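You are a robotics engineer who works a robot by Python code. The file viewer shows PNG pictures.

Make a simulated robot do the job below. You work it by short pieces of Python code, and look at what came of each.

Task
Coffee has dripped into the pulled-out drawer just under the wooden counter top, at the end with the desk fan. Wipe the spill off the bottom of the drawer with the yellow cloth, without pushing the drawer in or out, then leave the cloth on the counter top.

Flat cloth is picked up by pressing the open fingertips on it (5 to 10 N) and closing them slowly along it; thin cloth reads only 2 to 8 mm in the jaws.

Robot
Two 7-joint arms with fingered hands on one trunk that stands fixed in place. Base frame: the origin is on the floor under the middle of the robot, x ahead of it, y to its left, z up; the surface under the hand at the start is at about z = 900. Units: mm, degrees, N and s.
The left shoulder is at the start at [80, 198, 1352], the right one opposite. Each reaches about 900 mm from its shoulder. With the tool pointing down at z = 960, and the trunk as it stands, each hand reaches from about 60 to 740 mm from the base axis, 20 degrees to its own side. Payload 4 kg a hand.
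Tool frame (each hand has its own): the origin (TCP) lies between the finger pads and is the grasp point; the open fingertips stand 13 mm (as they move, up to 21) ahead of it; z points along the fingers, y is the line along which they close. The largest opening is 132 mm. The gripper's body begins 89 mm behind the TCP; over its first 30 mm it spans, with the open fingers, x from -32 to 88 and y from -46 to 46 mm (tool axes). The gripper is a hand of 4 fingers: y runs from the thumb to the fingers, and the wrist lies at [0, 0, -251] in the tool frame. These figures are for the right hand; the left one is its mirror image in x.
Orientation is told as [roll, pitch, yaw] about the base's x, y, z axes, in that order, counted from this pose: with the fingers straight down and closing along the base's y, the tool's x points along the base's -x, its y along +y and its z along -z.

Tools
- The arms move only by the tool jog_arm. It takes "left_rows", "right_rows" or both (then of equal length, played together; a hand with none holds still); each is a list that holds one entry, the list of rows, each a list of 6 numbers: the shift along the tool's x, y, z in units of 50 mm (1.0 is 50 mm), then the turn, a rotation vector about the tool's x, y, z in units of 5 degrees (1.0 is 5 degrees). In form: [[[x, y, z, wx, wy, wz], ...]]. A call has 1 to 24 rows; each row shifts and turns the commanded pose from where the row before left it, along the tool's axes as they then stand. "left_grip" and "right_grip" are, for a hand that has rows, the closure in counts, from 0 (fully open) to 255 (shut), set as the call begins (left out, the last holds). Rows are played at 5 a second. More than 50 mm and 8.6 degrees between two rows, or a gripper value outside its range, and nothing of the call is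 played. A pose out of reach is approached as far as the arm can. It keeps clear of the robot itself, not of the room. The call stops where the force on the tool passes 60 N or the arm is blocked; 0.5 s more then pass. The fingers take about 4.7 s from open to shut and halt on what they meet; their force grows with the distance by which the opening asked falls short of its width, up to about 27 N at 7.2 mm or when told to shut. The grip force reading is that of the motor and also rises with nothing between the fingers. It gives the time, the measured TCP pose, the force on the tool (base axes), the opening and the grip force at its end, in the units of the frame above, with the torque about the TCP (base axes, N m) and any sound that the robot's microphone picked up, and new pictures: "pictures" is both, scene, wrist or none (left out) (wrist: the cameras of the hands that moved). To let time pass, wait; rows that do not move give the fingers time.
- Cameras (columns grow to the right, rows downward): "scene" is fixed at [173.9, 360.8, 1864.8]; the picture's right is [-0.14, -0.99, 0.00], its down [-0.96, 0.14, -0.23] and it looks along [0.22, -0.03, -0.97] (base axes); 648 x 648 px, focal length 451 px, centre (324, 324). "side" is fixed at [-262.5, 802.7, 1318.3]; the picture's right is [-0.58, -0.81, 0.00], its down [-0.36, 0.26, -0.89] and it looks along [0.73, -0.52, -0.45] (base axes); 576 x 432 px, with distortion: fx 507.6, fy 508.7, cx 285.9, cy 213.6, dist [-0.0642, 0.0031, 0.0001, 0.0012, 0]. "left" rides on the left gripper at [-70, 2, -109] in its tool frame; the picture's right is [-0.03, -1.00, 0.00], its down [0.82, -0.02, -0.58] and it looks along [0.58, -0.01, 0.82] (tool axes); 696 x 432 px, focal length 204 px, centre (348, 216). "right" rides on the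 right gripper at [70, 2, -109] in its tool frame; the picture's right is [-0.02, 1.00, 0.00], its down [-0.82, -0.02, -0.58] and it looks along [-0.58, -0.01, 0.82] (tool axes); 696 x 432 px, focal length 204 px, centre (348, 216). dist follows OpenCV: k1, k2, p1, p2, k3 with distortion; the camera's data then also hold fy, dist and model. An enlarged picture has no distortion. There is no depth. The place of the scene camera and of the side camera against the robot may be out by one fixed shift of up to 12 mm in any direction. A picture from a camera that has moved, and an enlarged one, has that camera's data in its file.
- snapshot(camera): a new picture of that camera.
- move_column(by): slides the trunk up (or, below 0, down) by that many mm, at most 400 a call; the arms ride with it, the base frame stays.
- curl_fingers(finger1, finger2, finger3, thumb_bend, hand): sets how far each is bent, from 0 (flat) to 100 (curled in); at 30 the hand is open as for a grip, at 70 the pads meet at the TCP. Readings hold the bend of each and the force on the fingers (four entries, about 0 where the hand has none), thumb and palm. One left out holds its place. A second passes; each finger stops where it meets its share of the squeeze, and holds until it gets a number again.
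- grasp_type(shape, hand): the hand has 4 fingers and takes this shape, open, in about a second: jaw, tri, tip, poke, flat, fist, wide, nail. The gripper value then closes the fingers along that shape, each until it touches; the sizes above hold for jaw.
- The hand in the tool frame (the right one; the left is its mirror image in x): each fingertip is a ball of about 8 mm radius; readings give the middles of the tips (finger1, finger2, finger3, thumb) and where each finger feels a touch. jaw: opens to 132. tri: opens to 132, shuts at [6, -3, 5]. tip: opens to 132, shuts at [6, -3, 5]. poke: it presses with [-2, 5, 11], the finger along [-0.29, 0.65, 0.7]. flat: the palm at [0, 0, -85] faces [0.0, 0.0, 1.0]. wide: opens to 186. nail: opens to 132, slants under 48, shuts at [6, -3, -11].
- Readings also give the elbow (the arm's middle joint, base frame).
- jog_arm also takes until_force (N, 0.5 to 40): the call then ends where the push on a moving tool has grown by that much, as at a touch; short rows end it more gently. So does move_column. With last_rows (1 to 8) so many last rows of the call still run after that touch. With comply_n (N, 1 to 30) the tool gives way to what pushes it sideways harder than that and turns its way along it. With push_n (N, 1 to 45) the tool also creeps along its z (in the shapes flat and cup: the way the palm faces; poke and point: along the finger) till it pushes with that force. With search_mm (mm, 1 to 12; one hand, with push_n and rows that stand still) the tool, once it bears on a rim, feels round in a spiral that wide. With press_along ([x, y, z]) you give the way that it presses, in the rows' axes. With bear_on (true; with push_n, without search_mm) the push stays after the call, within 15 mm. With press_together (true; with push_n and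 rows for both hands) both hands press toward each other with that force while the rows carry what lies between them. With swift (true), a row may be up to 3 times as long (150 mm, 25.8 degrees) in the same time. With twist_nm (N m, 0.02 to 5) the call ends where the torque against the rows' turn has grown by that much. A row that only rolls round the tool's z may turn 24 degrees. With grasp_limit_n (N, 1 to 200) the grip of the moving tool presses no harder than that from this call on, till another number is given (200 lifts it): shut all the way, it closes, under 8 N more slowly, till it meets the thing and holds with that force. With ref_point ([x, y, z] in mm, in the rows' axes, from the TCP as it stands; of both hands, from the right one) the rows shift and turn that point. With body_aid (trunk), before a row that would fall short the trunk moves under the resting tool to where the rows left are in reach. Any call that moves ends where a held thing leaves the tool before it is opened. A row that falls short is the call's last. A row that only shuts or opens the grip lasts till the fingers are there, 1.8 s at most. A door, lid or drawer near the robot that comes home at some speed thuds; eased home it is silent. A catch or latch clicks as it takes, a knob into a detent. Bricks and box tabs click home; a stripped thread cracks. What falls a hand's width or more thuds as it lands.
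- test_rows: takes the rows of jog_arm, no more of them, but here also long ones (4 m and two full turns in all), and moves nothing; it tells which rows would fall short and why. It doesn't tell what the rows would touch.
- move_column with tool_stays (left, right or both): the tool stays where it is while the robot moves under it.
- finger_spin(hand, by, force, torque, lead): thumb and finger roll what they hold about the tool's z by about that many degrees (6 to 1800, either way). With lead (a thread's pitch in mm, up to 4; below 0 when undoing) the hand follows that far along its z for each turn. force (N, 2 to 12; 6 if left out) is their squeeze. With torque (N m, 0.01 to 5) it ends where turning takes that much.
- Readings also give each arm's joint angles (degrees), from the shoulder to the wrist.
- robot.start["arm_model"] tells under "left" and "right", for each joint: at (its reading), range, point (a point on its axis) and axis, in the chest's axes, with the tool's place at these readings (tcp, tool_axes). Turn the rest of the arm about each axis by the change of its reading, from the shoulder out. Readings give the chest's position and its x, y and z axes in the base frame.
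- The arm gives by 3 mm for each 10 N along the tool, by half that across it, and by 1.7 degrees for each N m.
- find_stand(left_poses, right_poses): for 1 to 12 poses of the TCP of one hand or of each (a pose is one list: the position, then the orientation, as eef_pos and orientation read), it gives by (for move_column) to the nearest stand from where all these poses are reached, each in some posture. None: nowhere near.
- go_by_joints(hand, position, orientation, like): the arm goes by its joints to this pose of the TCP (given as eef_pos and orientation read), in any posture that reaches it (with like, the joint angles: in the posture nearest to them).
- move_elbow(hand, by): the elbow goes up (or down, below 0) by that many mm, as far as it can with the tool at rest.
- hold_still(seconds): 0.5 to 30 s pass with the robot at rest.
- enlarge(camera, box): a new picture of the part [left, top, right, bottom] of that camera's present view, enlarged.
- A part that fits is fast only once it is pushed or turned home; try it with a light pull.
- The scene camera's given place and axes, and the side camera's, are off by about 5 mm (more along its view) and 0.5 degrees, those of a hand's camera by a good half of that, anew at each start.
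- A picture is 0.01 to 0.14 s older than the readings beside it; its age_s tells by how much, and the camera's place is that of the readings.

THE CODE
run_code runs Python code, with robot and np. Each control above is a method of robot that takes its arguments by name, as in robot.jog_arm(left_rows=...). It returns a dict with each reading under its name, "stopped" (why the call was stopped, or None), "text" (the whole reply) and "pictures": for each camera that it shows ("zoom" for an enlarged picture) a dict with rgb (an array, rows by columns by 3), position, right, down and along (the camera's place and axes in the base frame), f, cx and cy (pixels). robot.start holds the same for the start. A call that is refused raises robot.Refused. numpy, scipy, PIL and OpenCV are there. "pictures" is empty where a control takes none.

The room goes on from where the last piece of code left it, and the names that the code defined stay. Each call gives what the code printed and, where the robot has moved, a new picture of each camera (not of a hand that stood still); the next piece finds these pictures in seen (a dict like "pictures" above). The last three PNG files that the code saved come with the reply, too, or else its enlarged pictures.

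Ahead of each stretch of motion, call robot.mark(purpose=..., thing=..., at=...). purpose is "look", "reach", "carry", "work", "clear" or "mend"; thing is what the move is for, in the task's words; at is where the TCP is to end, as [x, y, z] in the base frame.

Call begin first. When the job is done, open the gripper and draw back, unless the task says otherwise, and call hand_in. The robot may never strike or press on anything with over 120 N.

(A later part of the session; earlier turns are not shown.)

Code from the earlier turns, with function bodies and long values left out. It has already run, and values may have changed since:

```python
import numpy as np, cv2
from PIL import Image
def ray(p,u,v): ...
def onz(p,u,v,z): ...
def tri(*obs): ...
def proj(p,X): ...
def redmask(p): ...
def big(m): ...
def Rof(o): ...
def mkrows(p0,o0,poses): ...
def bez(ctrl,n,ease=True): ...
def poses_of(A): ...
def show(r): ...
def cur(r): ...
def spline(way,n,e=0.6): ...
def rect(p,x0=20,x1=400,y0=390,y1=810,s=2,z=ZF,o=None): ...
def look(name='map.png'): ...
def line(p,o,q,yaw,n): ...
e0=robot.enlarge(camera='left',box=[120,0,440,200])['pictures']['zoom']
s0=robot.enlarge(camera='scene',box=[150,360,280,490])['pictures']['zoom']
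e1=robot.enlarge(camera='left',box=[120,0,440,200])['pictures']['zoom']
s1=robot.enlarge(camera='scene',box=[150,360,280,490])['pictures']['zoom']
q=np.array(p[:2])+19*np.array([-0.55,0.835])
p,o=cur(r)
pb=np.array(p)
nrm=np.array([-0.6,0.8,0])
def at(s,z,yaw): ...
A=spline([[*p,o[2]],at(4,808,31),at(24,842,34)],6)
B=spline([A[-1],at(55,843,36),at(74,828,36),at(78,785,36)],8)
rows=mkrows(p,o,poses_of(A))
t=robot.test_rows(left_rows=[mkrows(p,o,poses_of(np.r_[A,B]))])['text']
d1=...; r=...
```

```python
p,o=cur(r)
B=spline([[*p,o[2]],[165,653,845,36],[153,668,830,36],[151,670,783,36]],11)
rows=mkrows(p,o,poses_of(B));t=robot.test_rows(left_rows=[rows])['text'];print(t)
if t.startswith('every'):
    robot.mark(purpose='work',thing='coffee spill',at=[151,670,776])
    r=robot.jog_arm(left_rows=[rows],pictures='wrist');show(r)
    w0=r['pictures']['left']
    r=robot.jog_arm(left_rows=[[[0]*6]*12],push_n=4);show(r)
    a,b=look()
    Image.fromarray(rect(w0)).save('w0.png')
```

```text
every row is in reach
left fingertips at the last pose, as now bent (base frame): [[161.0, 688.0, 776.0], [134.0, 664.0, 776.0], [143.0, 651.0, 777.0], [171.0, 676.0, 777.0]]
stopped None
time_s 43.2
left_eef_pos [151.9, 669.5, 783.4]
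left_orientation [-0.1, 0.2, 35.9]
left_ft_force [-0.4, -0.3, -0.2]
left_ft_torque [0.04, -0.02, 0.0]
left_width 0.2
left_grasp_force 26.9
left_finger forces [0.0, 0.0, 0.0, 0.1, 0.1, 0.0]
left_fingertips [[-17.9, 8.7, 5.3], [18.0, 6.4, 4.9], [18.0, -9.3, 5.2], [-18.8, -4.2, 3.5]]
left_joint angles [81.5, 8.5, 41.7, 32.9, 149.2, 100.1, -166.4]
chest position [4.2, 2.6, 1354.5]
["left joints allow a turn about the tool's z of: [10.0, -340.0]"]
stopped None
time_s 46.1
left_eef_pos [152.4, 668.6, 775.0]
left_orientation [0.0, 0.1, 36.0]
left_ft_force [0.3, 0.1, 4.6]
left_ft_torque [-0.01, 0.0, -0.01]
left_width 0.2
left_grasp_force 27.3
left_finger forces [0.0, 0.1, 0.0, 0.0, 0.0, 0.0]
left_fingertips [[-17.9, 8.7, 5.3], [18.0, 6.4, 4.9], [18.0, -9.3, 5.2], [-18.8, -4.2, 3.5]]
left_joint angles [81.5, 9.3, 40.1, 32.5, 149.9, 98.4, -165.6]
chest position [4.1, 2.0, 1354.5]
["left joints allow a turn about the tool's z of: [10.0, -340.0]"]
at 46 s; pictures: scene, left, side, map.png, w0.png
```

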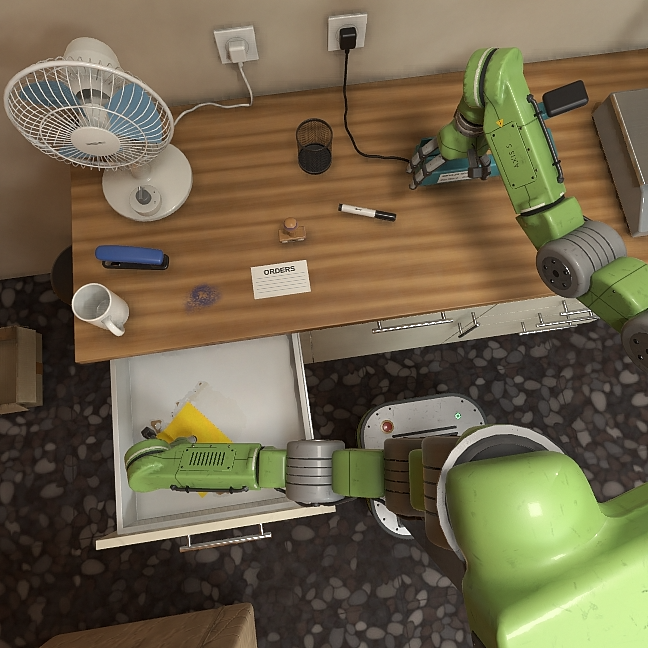

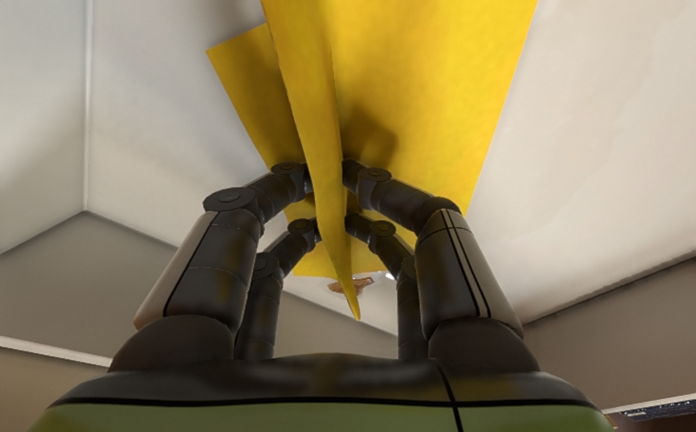

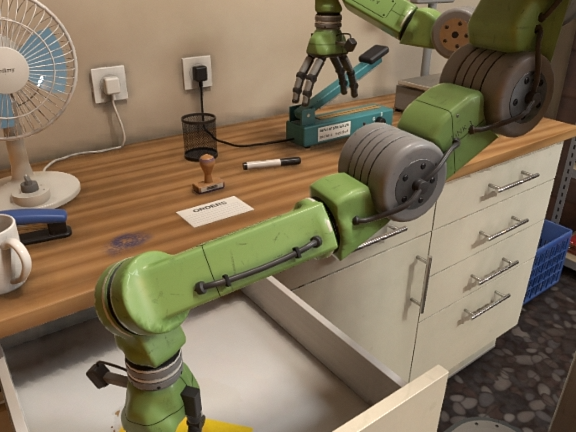

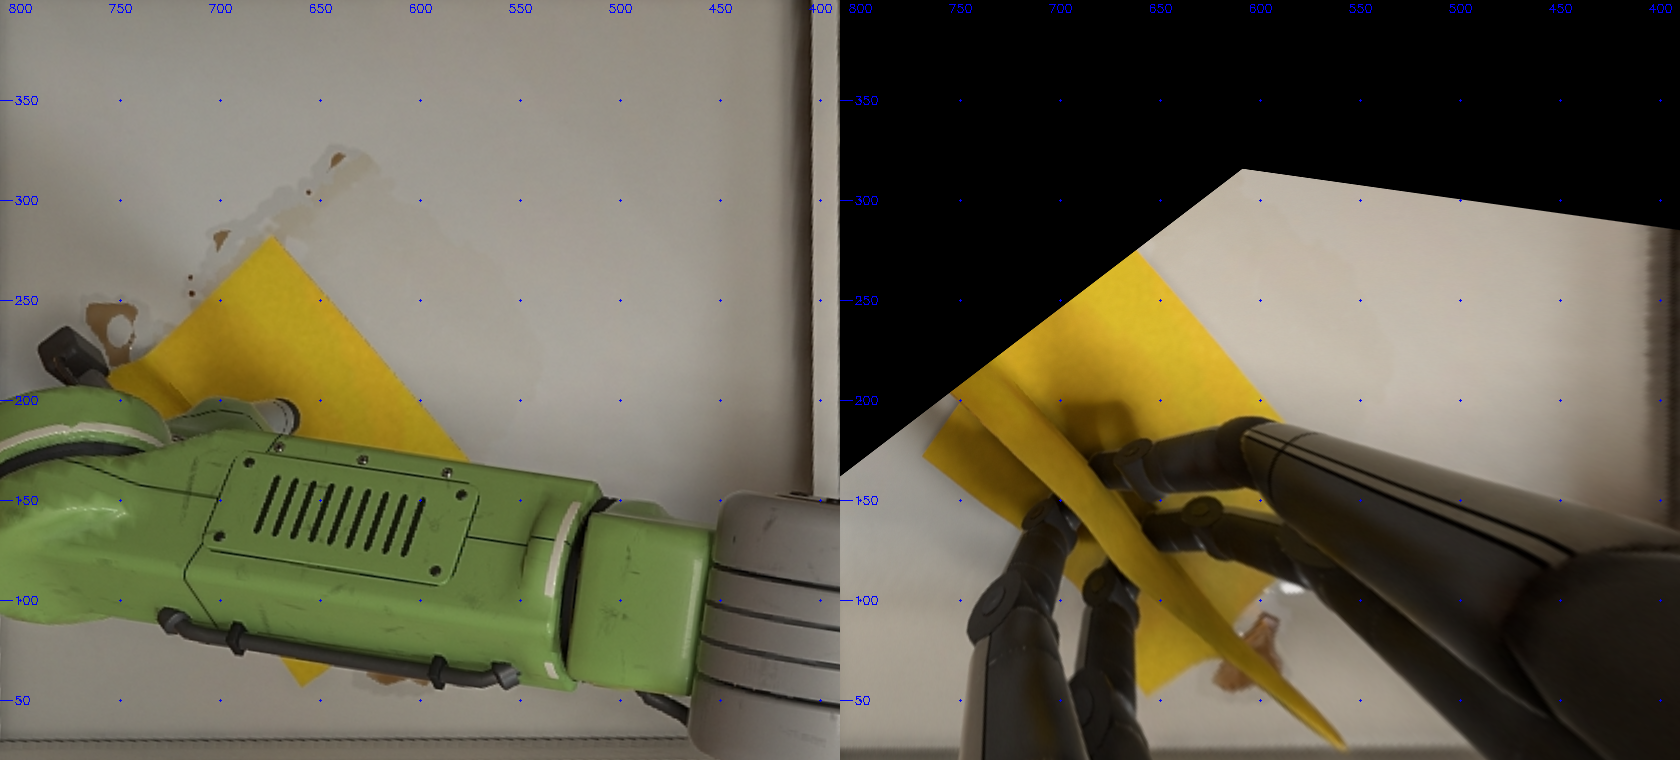

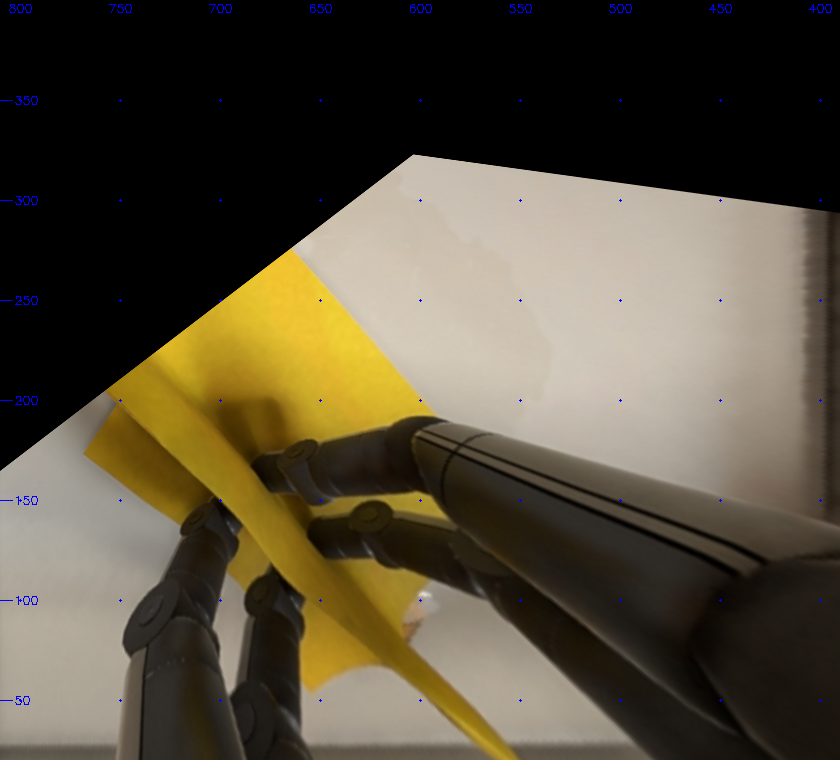

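```python
def poses5(A): return [(a[:3],[a[4],0,a[3]]) for a in A]
p,o=cur(r)
A=spline([[*p,o[2],0],[150,665,815,39,0],[132,642,851,62,8],[98,615,851,84,17],[82,608,825,90,20],[80,607,781,90,20]],18,e=0.5)
print(A)
rows=mkrows(p,o,poses5(A));print(np.linalg.norm(np.array(rows)[:,3:],axis=1)*5)
print(robot.test_rows(left_rows=[rows])['text'])
kn=np.array([[sx*18,sy*y,zz_] for sx in(-1,1) for sy in(-1,1) for y,zz_ in[(46,-43),(22,-10),(34,-90)]])
for a_ in A:
    K=a_[:3]+kn@Rof([a_[4],0,a_[3]]).T;print(round(K[:,0].min()-13,1),end=' ')
```

```text
[[152.3 668.6 781.7  35.9  -0.3]
 [152.2 668.4 790.1  35.8  -0.5]
 [151.7 667.7 799.8  36.3  -0.6]
 [150.6 666.  810.7  37.9  -0.3]
 [148.5 662.6 822.3  41.5   0.8]
 [144.8 657.2 833.7  47.3   2.7]
 [139.1 649.7 844.   54.8   5.3]
 [130.7 640.7 851.8  63.1   8.4]
 [119.9 630.9 856.   71.4  11.7]
 [108.2 621.7 855.7  78.7  14.7]
 [ 97.3 614.6 850.5  84.3  17.1]
 [ 88.9 610.5 840.7  87.8  18.8]
 [ 83.2 608.4 828.8  89.7  19.8]
 [ 80.2 607.4 816.8  90.5  20.3]
 [ 79.1 607.  805.8  90.7  20.4]
 [ 79.1 606.9 796.   90.5  20.3]
 [ 79.5 606.9 787.7  90.3  20.1]
 [ 80.  607.  781.   90.   20. ]]
[0.3 0.3 0.5 1.6 3.7 6.1 7.9 8.9 8.9 7.9 6.1 3.9 2.1 0.9 0.2 0.2 0.3 0.3]
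every row is in reach
left fingertips at the last pose, as now bent (base frame): [[70.0, 625.0, 778.0], [71.0, 589.0, 777.0], [86.0, 589.0, 771.0], [83.0, 626.0, 774.0]]
97.7 97.4 96.7 95.0 91.9 87.3 81.5 74.6 66.7 58.7 51.4 45.6 41.4 38.8 37.8 37.7 38.1 38.5
at 46 s; pictures: scene, side
```

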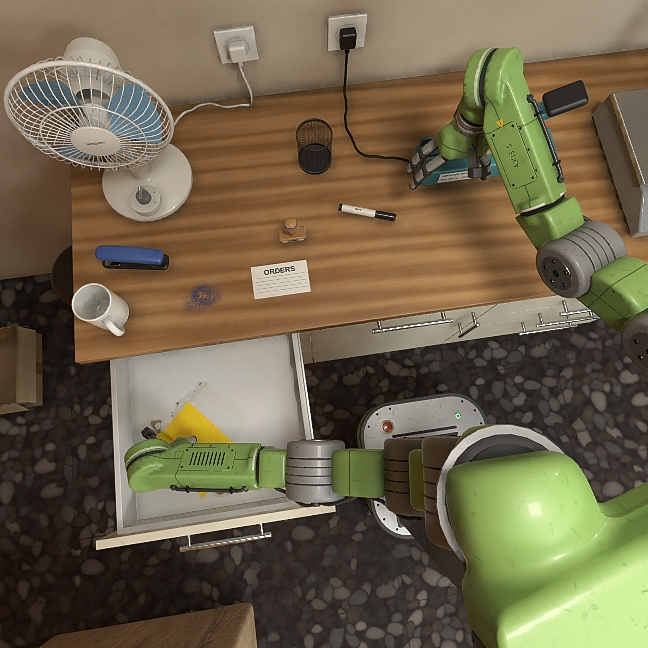

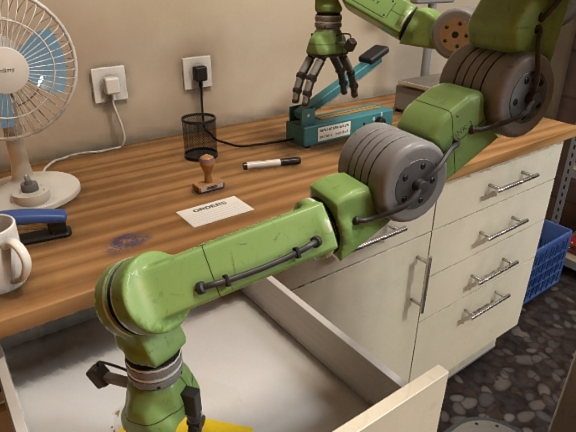

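```python
A=spline([[*p,o[2],0],[149,664,818,44,2],[130,640,851,66,10],[94,612,851,87,19]],12,e=0.5)
rows=mkrows(p,o,poses5(A));print(np.linalg.norm(np.array(rows)[:,3:],axis=1)*5)
t=robot.test_rows(left_rows=[rows])['text'];print(t)
if t.startswith('every'):
    robot.mark(purpose='work',thing='coffee spill',at=[81,607,778])
    r=robot.jog_arm(left_rows=[rows]);show(r)
    a,b=look()
```

```text
[0.7 1.1 1.9 3.3 5.3 7.2 7.9 7.5 6.5 5.5 4.4 3.3]
every row is in reach
left fingertips at the last pose, as now bent (base frame): [[85.0, 631.0, 848.0], [85.0, 595.0, 847.0], [100.0, 594.0, 842.0], [98.0, 631.0, 844.0]]
stopped None
time_s 48.9
left_eef_pos [93.2, 612.6, 849.9]
left_orientation [18.8, 0.3, 87.0]
left_ft_force [-0.8, -0.1, -0.2]
left_ft_torque [0.02, -0.03, -0.04]
left_width 0.2
left_grasp_force 26.9
left_finger forces [0.0, 0.0, 0.0, 0.0, 0.0, 0.1]
left_fingertips [[-17.2, 9.1, 4.7], [18.0, 6.4, 4.9], [17.5, -8.6, 4.8], [-19.4, -4.4, 3.9]]
left_joint angles [77.4, -11.4, 57.8, 48.3, 120.0, 121.0, -124.0]
chest position [4.1, 2.0, 1354.5]
["left joints allow a turn about the tool's z of: [60.0, -310.0]"]
at 50 s; pictures: scene, left, side, map.png
```

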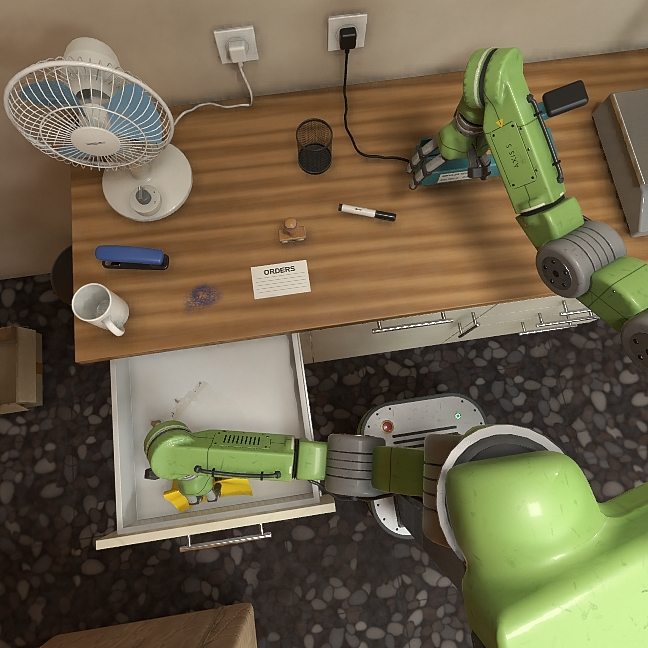

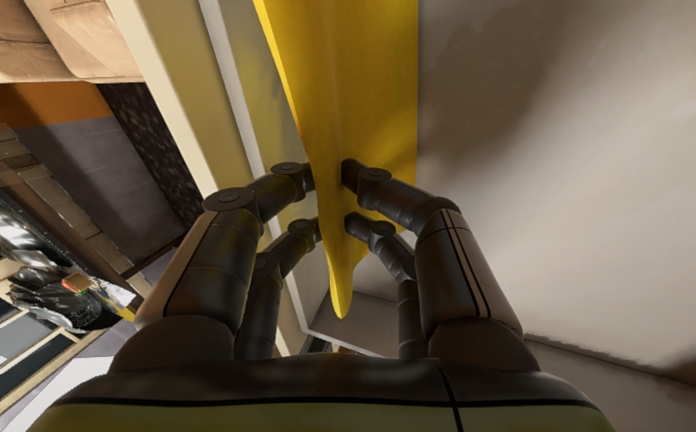

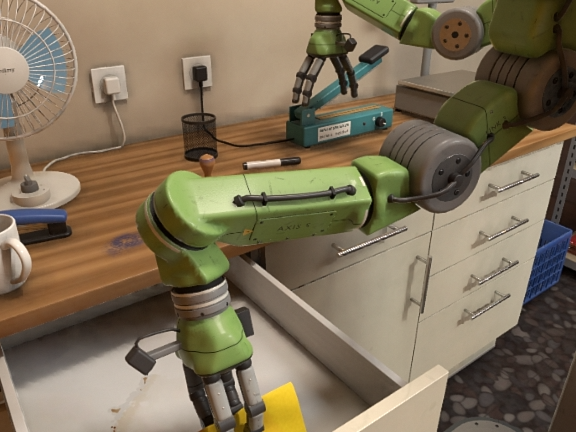

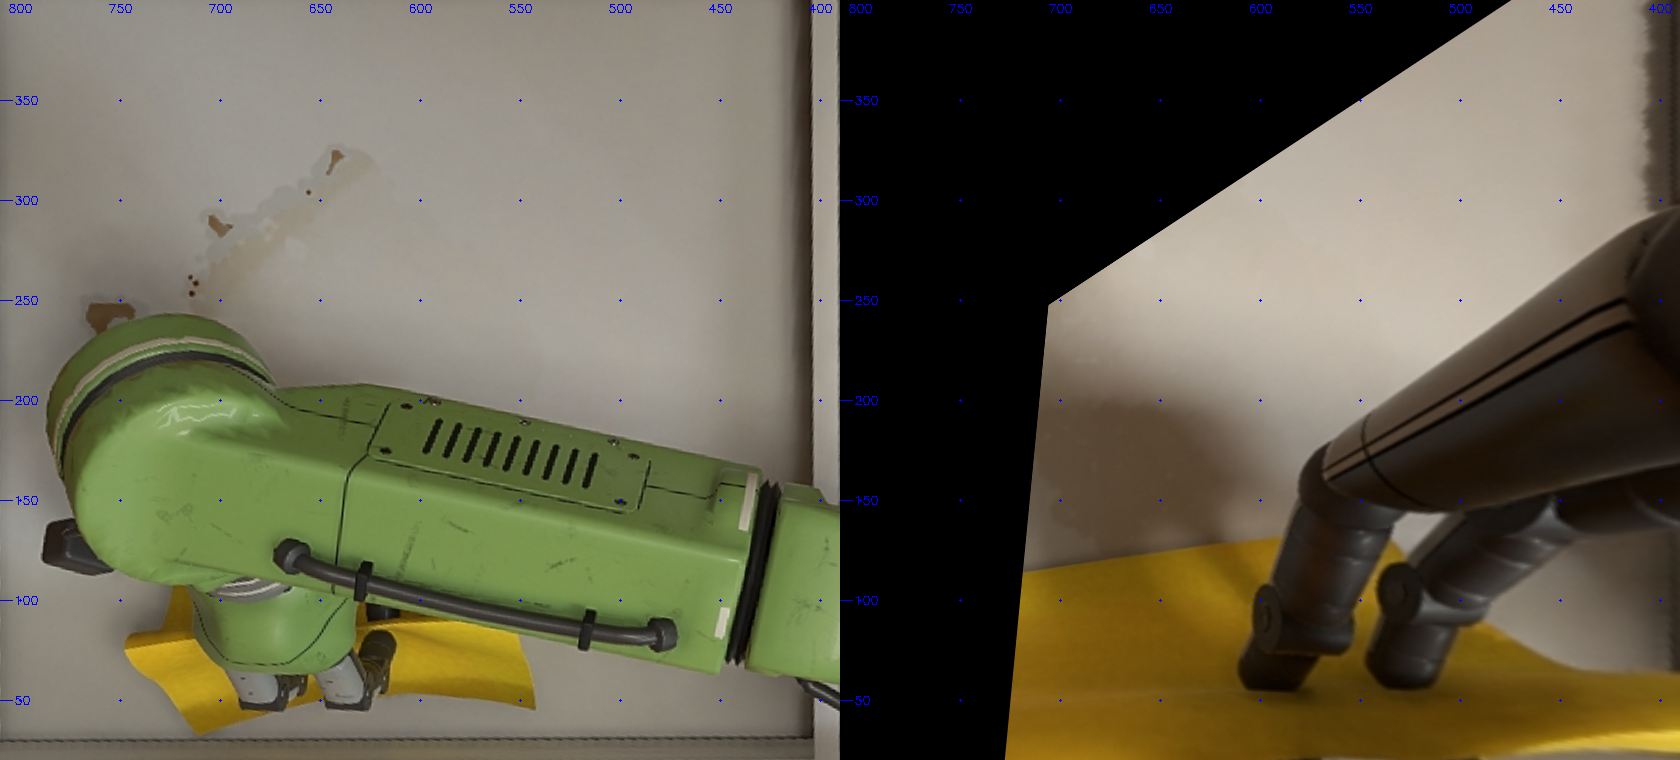

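```python
p,o=cur(r)
A=spline([[*p,o[2],o[0]],[84,609,822,89,20],[81,607,782,90,20]],8,e=0.6)
rows=mkrows(p,o,poses5(A))
robot.mark(purpose='work',thing='coffee spill',at=[81,607,778])
r=robot.jog_arm(left_rows=[rows]);show(r)
p,o=cur(r);dn=list(map(float,Rof(o).T@[0,0,-1]))
r=robot.jog_arm(left_rows=[[[0]*6]*12],push_n=4,press_along=dn);show(r)
a,b=look()
```

```text
stopped None
time_s 51.4
left_eef_pos [82.8, 606.6, 782.4]
left_orientation [20.3, 0.2, 89.7]
left_ft_force [-0.2, -0.5, 1.3]
left_ft_torque [-0.01, -0.02, -0.03]
left_width 0.2
left_grasp_force 26.8
left_finger forces [0.1, 0.0, 0.0, 0.0, 0.0, 0.0]
left_fingertips [[-17.2, 9.1, 4.7], [18.0, 6.4, 4.9], [17.5, -8.6, 4.8], [-19.4, -4.4, 3.9]]
left_joint angles [78.0, -6.1, 45.6, 45.8, 125.3, 108.9, -112.3]
chest position [4.1, 2.1, 1354.5]
["left joints allow a turn about the tool's z of: [70.0, -290.0]"]
stopped None
time_s 54.1
left_eef_pos [81.4, 609.5, 778.5]
left_orientation [20.2, 0.0, 89.9]
left_ft_force [-0.8, 0.0, 3.8]
left_ft_torque [-0.02, -0.09, 0.01]
left_width 0.2
left_grasp_force 27.0
left_finger forces [0.1, 0.0, 0.1, 0.0, 0.0, 0.0]
left_fingertips [[-17.2, 9.1, 4.7], [18.0, 6.4, 4.9], [17.5, -8.6, 4.8], [-19.4, -4.4, 3.9]]
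left_joint angles [78.1, -5.6, 44.7, 45.6, 125.8, 107.8, -111.6]
chest position [3.0, 2.7, 1354.3]
["left joints allow a turn about the tool's z of: [70.0, -290.0]"]
at 54 s; pictures: scene, left, side, map.png
```

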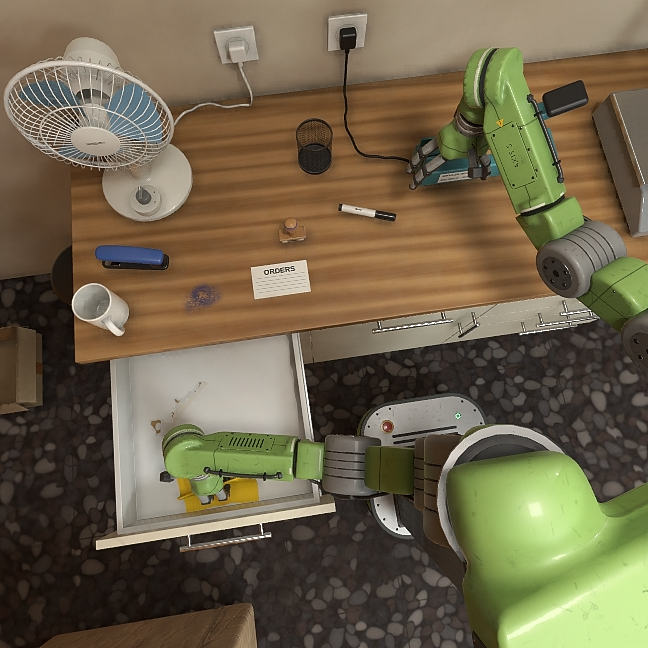

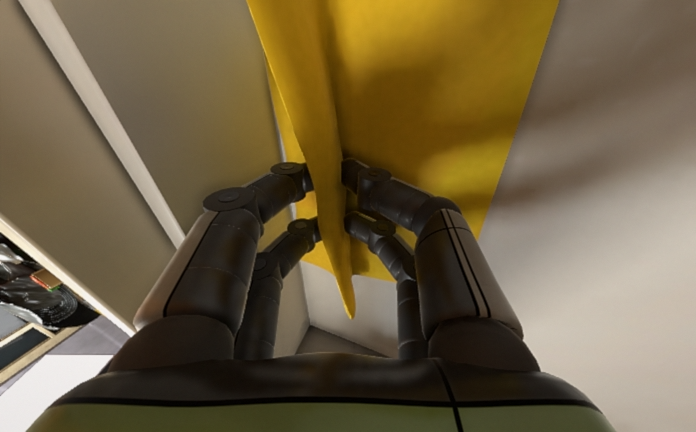

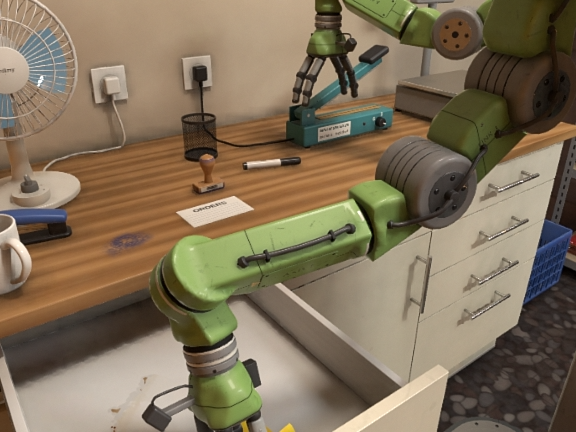

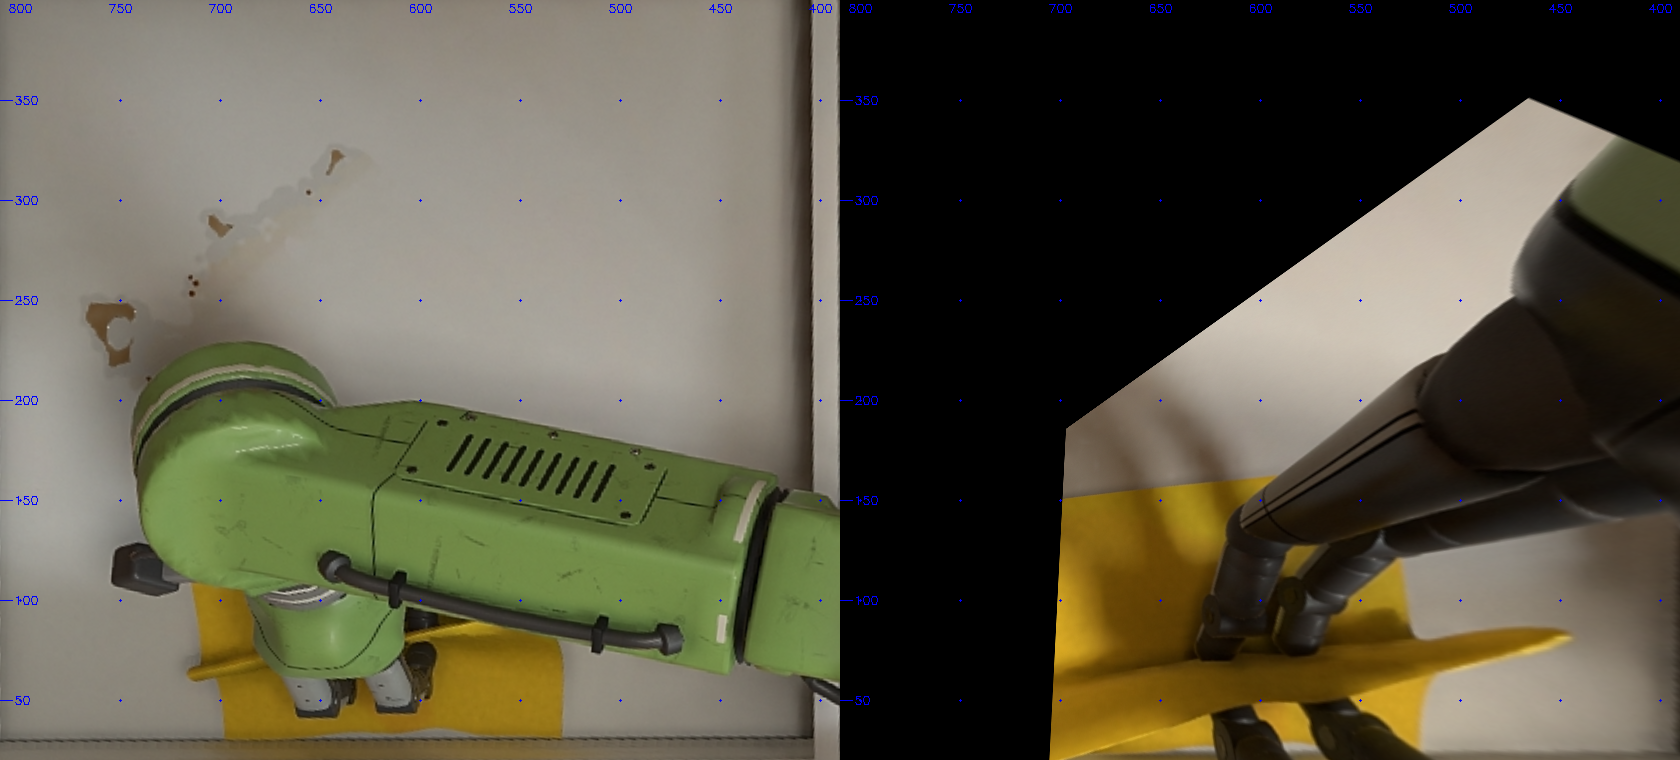

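```python
p,o=cur(r)
A=spline([[*p,o[2],o[0]],[92,612,835,90,18],[135,630,878,89,10],[220,665,884,87,-3],[303,686,870,86,-12]],14,e=0.7)
print(A)
B=spline([A[-1],[290,686,846,86,-10],[255,686,840,86,-5],[218,686,838,86,0],[205,686,815,86,0],[203,686,781,86,0]],22,e=0.3)
rows=mkrows(p,o,poses5(A))
t=robot.test_rows(left_rows=[mkrows(p,o,poses5(np.r_[A,B[2::3]]))])['text'];print(t)
if t.startswith('every'):
    robot.mark(purpose='work',thing='coffee spill',at=[303,686,870])
    r=robot.jog_arm(left_rows=[rows]);show(r)
    a,b=look()
    d1=robot.enlarge(camera='side',box=[20,252,260,432])['pictures']['zoom'];Image.fromarray(d1['rgb']).save('d.png')
```

```text
[[ 82.1 609.4 788.2  90.   20. ]
 [ 83.7 609.5 803.5  90.   19.7]
 [ 87.5 610.4 822.6  90.   18.9]
 [ 96.5 613.7 843.5  89.9  17.1]
 [112.9 620.4 863.1  89.6  14. ]
 [135.2 630.1 878.1  89.   10. ]
 [160.5 641.3 885.7  88.3   5.7]
 [187.2 652.7 887.1  87.7   1.5]
 [213.7 662.8 884.8  87.1  -2.2]
 [238.6 670.8 881.3  86.7  -5.3]
 [260.9 676.6 877.6  86.4  -7.7]
 [279.6 681.  874.3  86.2  -9.7]
 [293.9 684.1 871.7  86.1 -11.1]
 [303.  686.  870.   86.  -12. ]]
every row is in reach
left fingertips at the last pose, as now bent (base frame): [[194.0, 704.0, 779.0], [195.0, 668.0, 779.0], [210.0, 667.0, 779.0], [208.0, 704.0, 780.0]]
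stopped None
time_s 57.5
left_eef_pos [304.1, 686.1, 867.6]
left_orientation [-12.1, -0.5, 86.3]
left_ft_force [-0.2, -0.5, -0.3]
left_ft_torque [0.02, 0.0, 0.0]
left_width 0.2
left_grasp_force 26.8
left_finger forces [0.0, 0.0, 0.0, 0.0, 0.1, 0.0]
left_fingertips [[-17.2, 9.1, 4.7], [18.0, 6.4, 4.9], [17.5, -8.6, 4.8], [-19.4, -4.4, 3.9]]
left_joint angles [71.0, 17.9, 37.0, 39.8, 155.8, 110.7, -110.1]
chest position [4.1, 4.5, 1354.2]
["left joints allow a turn about the tool's z of: [60.0, -280.0]"]
at 59 s; pictures: scene, left, side, map.png, d.png
```

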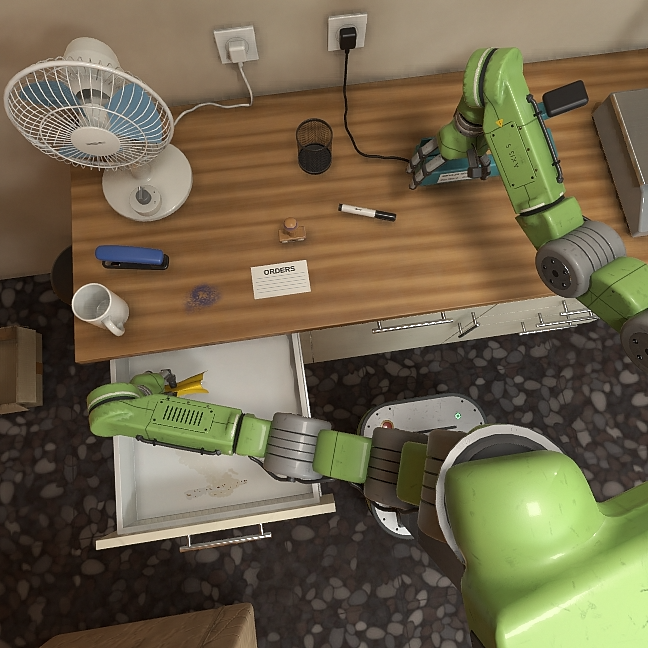

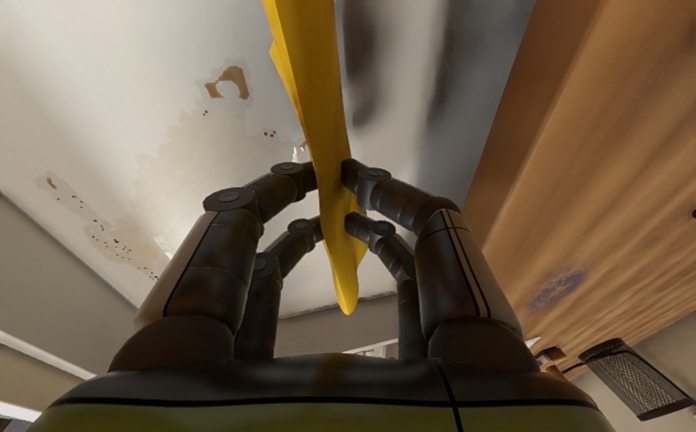

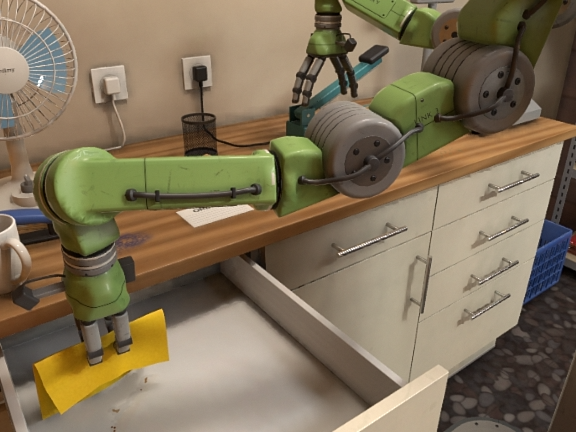

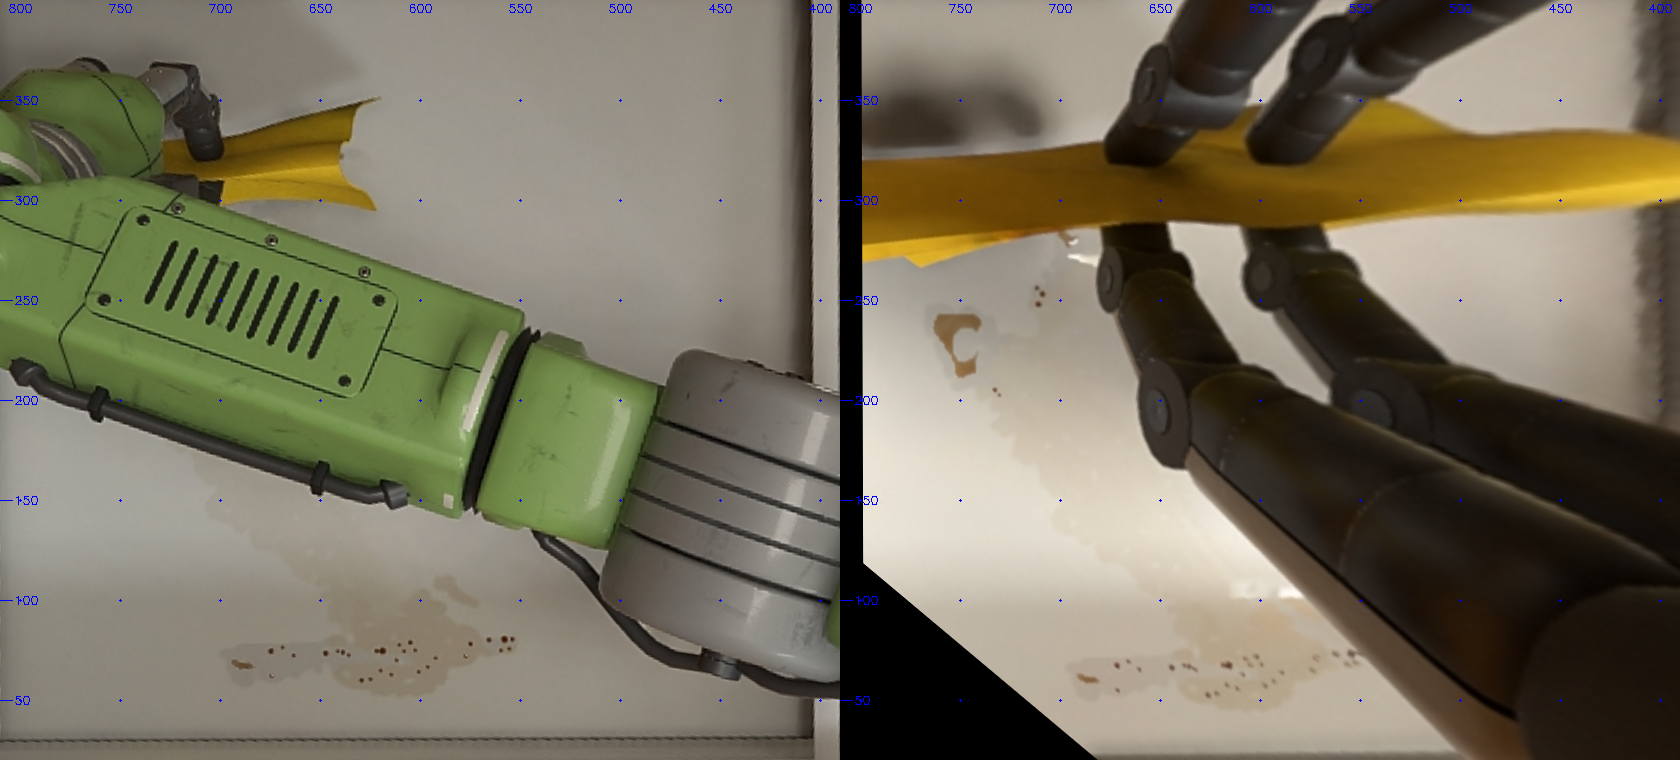

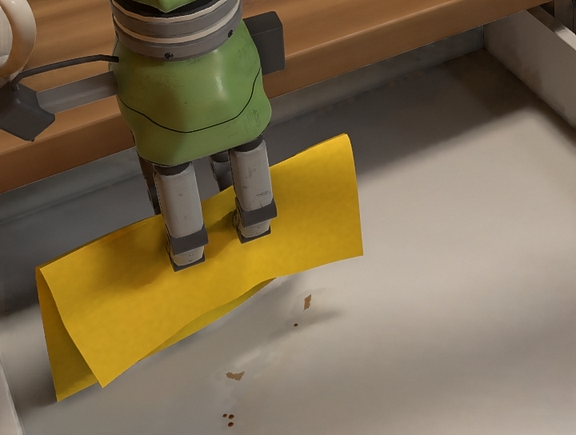

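```python
p,o=cur(r)
B=spline([[*p,o[2],o[0]],[292,686,843,86,-11],[255,686,839,86,-6],[218,686,837,86,-1],[204,686,815,86,0],[201,686,781,86,0]],22,e=0.3)
rows=mkrows(p,o,poses5(B))
robot.mark(purpose='work',thing='coffee spill',at=[201,686,775])
r=robot.jog_arm(left_rows=[rows]);show(r)
r=robot.jog_arm(left_rows=[[[0]*6]*8],push_n=5);show(r)
a,b=look()
d1=robot.enlarge(camera='side',box=[20,252,260,432])['pictures']['zoom'];Image.fromarray(d1['rgb']).save('d.png')
```

```text
stopped None
time_s 63.4
left_eef_pos [199.3, 684.7, 780.4]
left_orientation [-0.3, 0.4, 85.8]
left_ft_force [1.0, -0.6, -0.1]
left_ft_torque [-0.01, 0.01, 0.02]
left_width 0.2
left_grasp_force 27.5
left_finger forces [0.1, 0.0, 0.0, 0.0, 0.0, 0.0]
left_fingertips [[-17.2, 9.1, 4.7], [18.0, 6.4, 4.9], [17.5, -8.6, 4.8], [-19.4, -4.4, 3.9]]
left_joint angles [76.6, 18.7, 28.7, 35.5, 149.6, 100.0, -111.7]
chest position [3.8, 4.3, 1354.2]
["left joints allow a turn about the tool's z of: [60.0, -280.0]"]
stopped None
time_s 65.3
left_eef_pos [198.7, 684.7, 776.2]
left_orientation [-0.3, 0.3, 85.8]
left_ft_force [-0.1, -0.4, 5.2]
left_ft_torque [-0.05, 0.03, -0.01]
left_width 0.2
left_grasp_force 26.7
left_finger forces [0.0, 0.0, 0.0, 0.0, 0.0, 0.0]
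left_fingertips [[-17.2, 9.1, 4.7], [18.0, 6.4, 4.9], [17.5, -8.6, 4.8], [-19.4, -4.4, 3.9]]
left_joint angles [76.6, 20.0, 27.1, 34.7, 150.4, 98.3, -110.9]
chest position [2.2, 2.2, 1353.8]
["left joints allow a turn about the tool's z of: [60.0, -280.0]"]
at 66 s; pictures: scene, left, side, map.png, d.png
```

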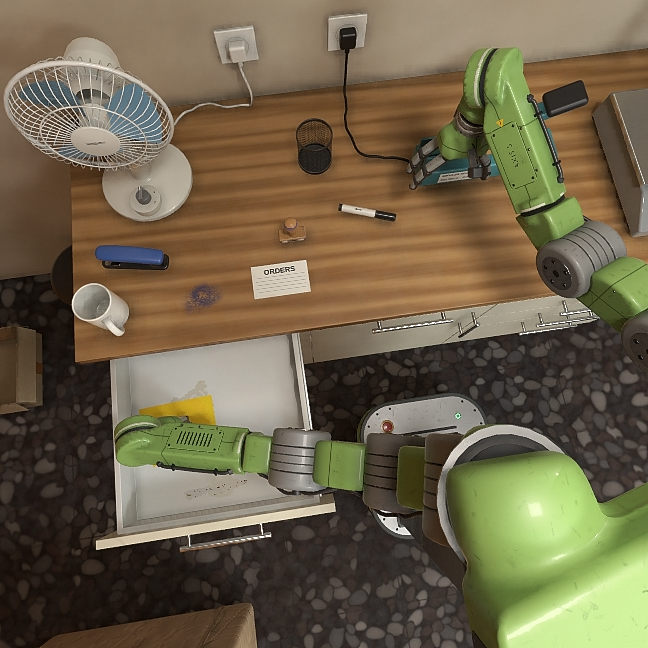

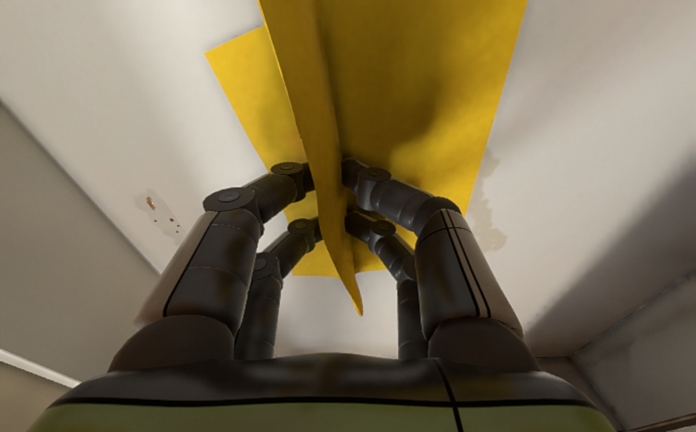

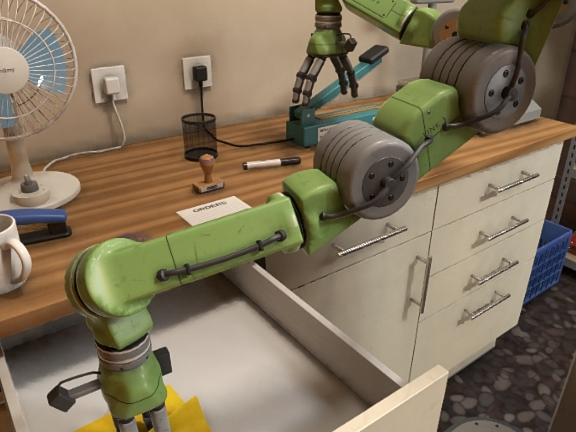

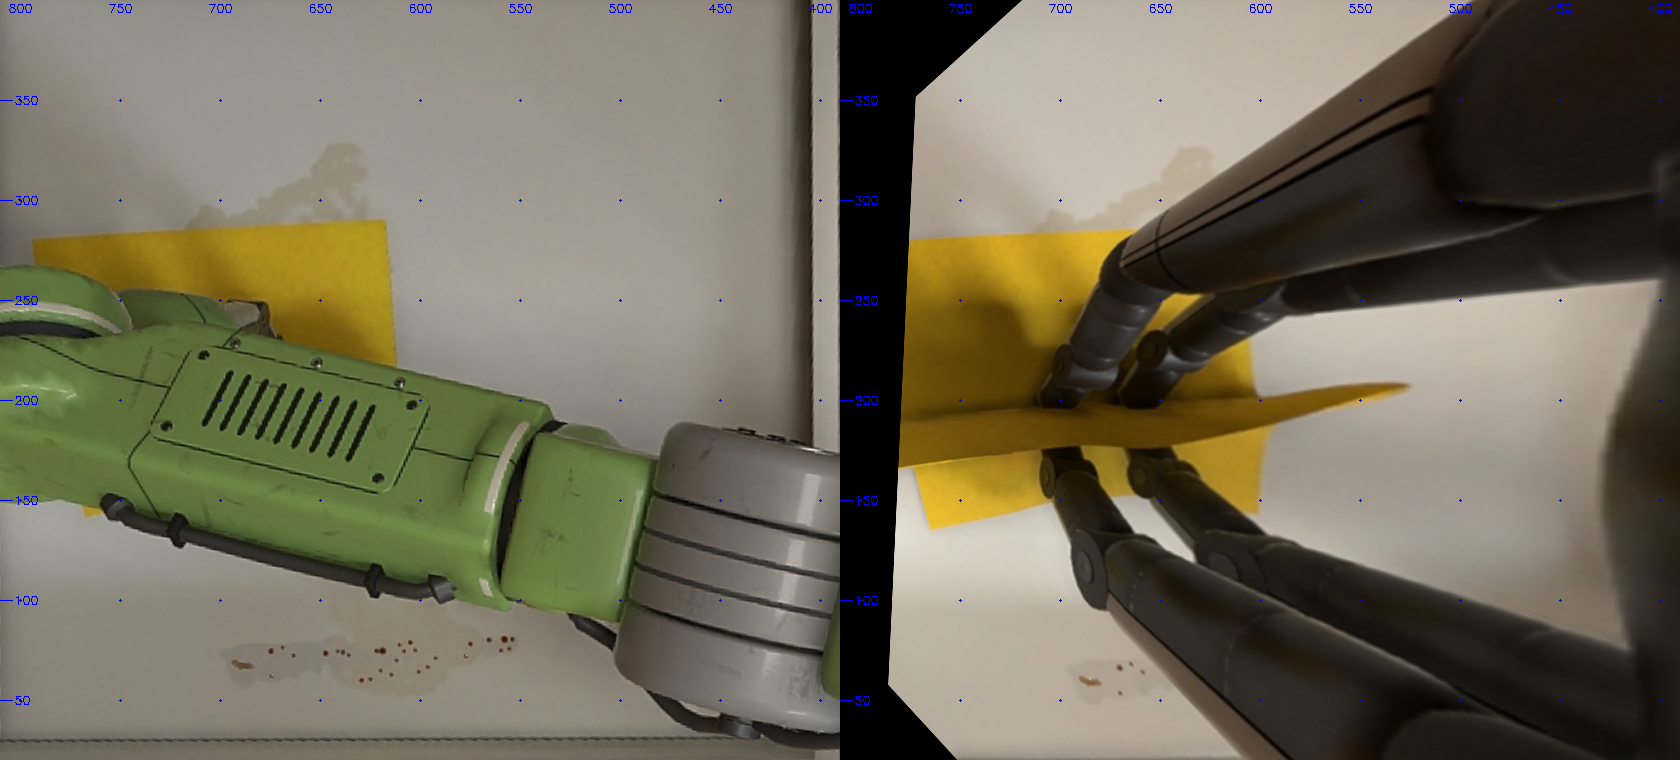

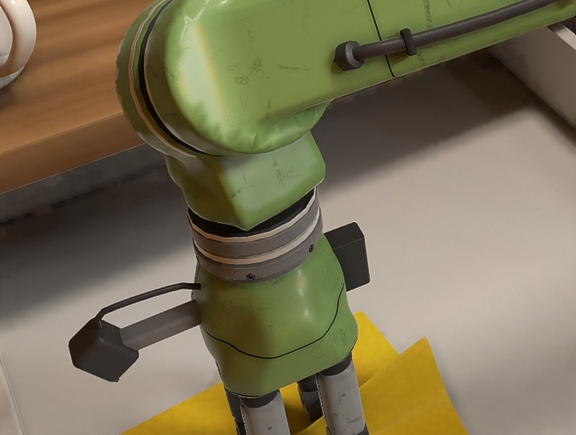

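```python
p,o=cur(r)
B=spline([[*p,o[2],o[0]],[172,678,p[2],86,1],[148,644,p[2]+.4,87,5],[122,627,p[2]+1,88,11],[85,625,p[2]+1.8,88,18]],24,e=0.3)
rows=mkrows(p,o,poses5(B));t=robot.test_rows(left_rows=[rows])['text'];print(t)
if t.startswith('every'):
    robot.mark(purpose='work',thing='coffee spill',at=[85,625,778])
    r=robot.jog_arm(left_rows=[rows],push_n=3.5);show(r)
    a,b=look()
    d1=robot.enlarge(camera='side',box=[20,252,260,432])['pictures']['zoom'];Image.fromarray(d1['rgb']).save('d.png')
```

```text
every row is in reach
left fingertips at the last pose, as now bent (base frame): [[76.0, 644.0, 774.0], [77.0, 608.0, 773.0], [91.0, 607.0, 768.0], [89.0, 644.0, 771.0]]
stopped None
time_s 71.0
left_eef_pos [86.7, 624.8, 777.0]
left_orientation [18.0, 0.1, 88.1]
left_ft_force [0.4, 0.6, 1.5]
left_ft_torque [-0.07, -0.1, 0.01]
left_width 0.2
left_grasp_force 26.9
left_finger forces [0.0, 0.0, 0.0, 0.0, 0.0, 0.0]
left_fingertips [[-18.0, 9.3, 5.5], [18.0, 6.4, 4.9], [17.5, -8.6, 4.8], [-19.4, -4.4, 3.9]]
left_joint angles [79.1, -1.3, 40.6, 46.0, 128.3, 106.9, -114.1]
chest position [3.2, 2.1, 1353.8]
["left joints allow a turn about the tool's z of: [60.0, -290.0]"]
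at 71 s; pictures: scene, left, side, map.png, d.png
```

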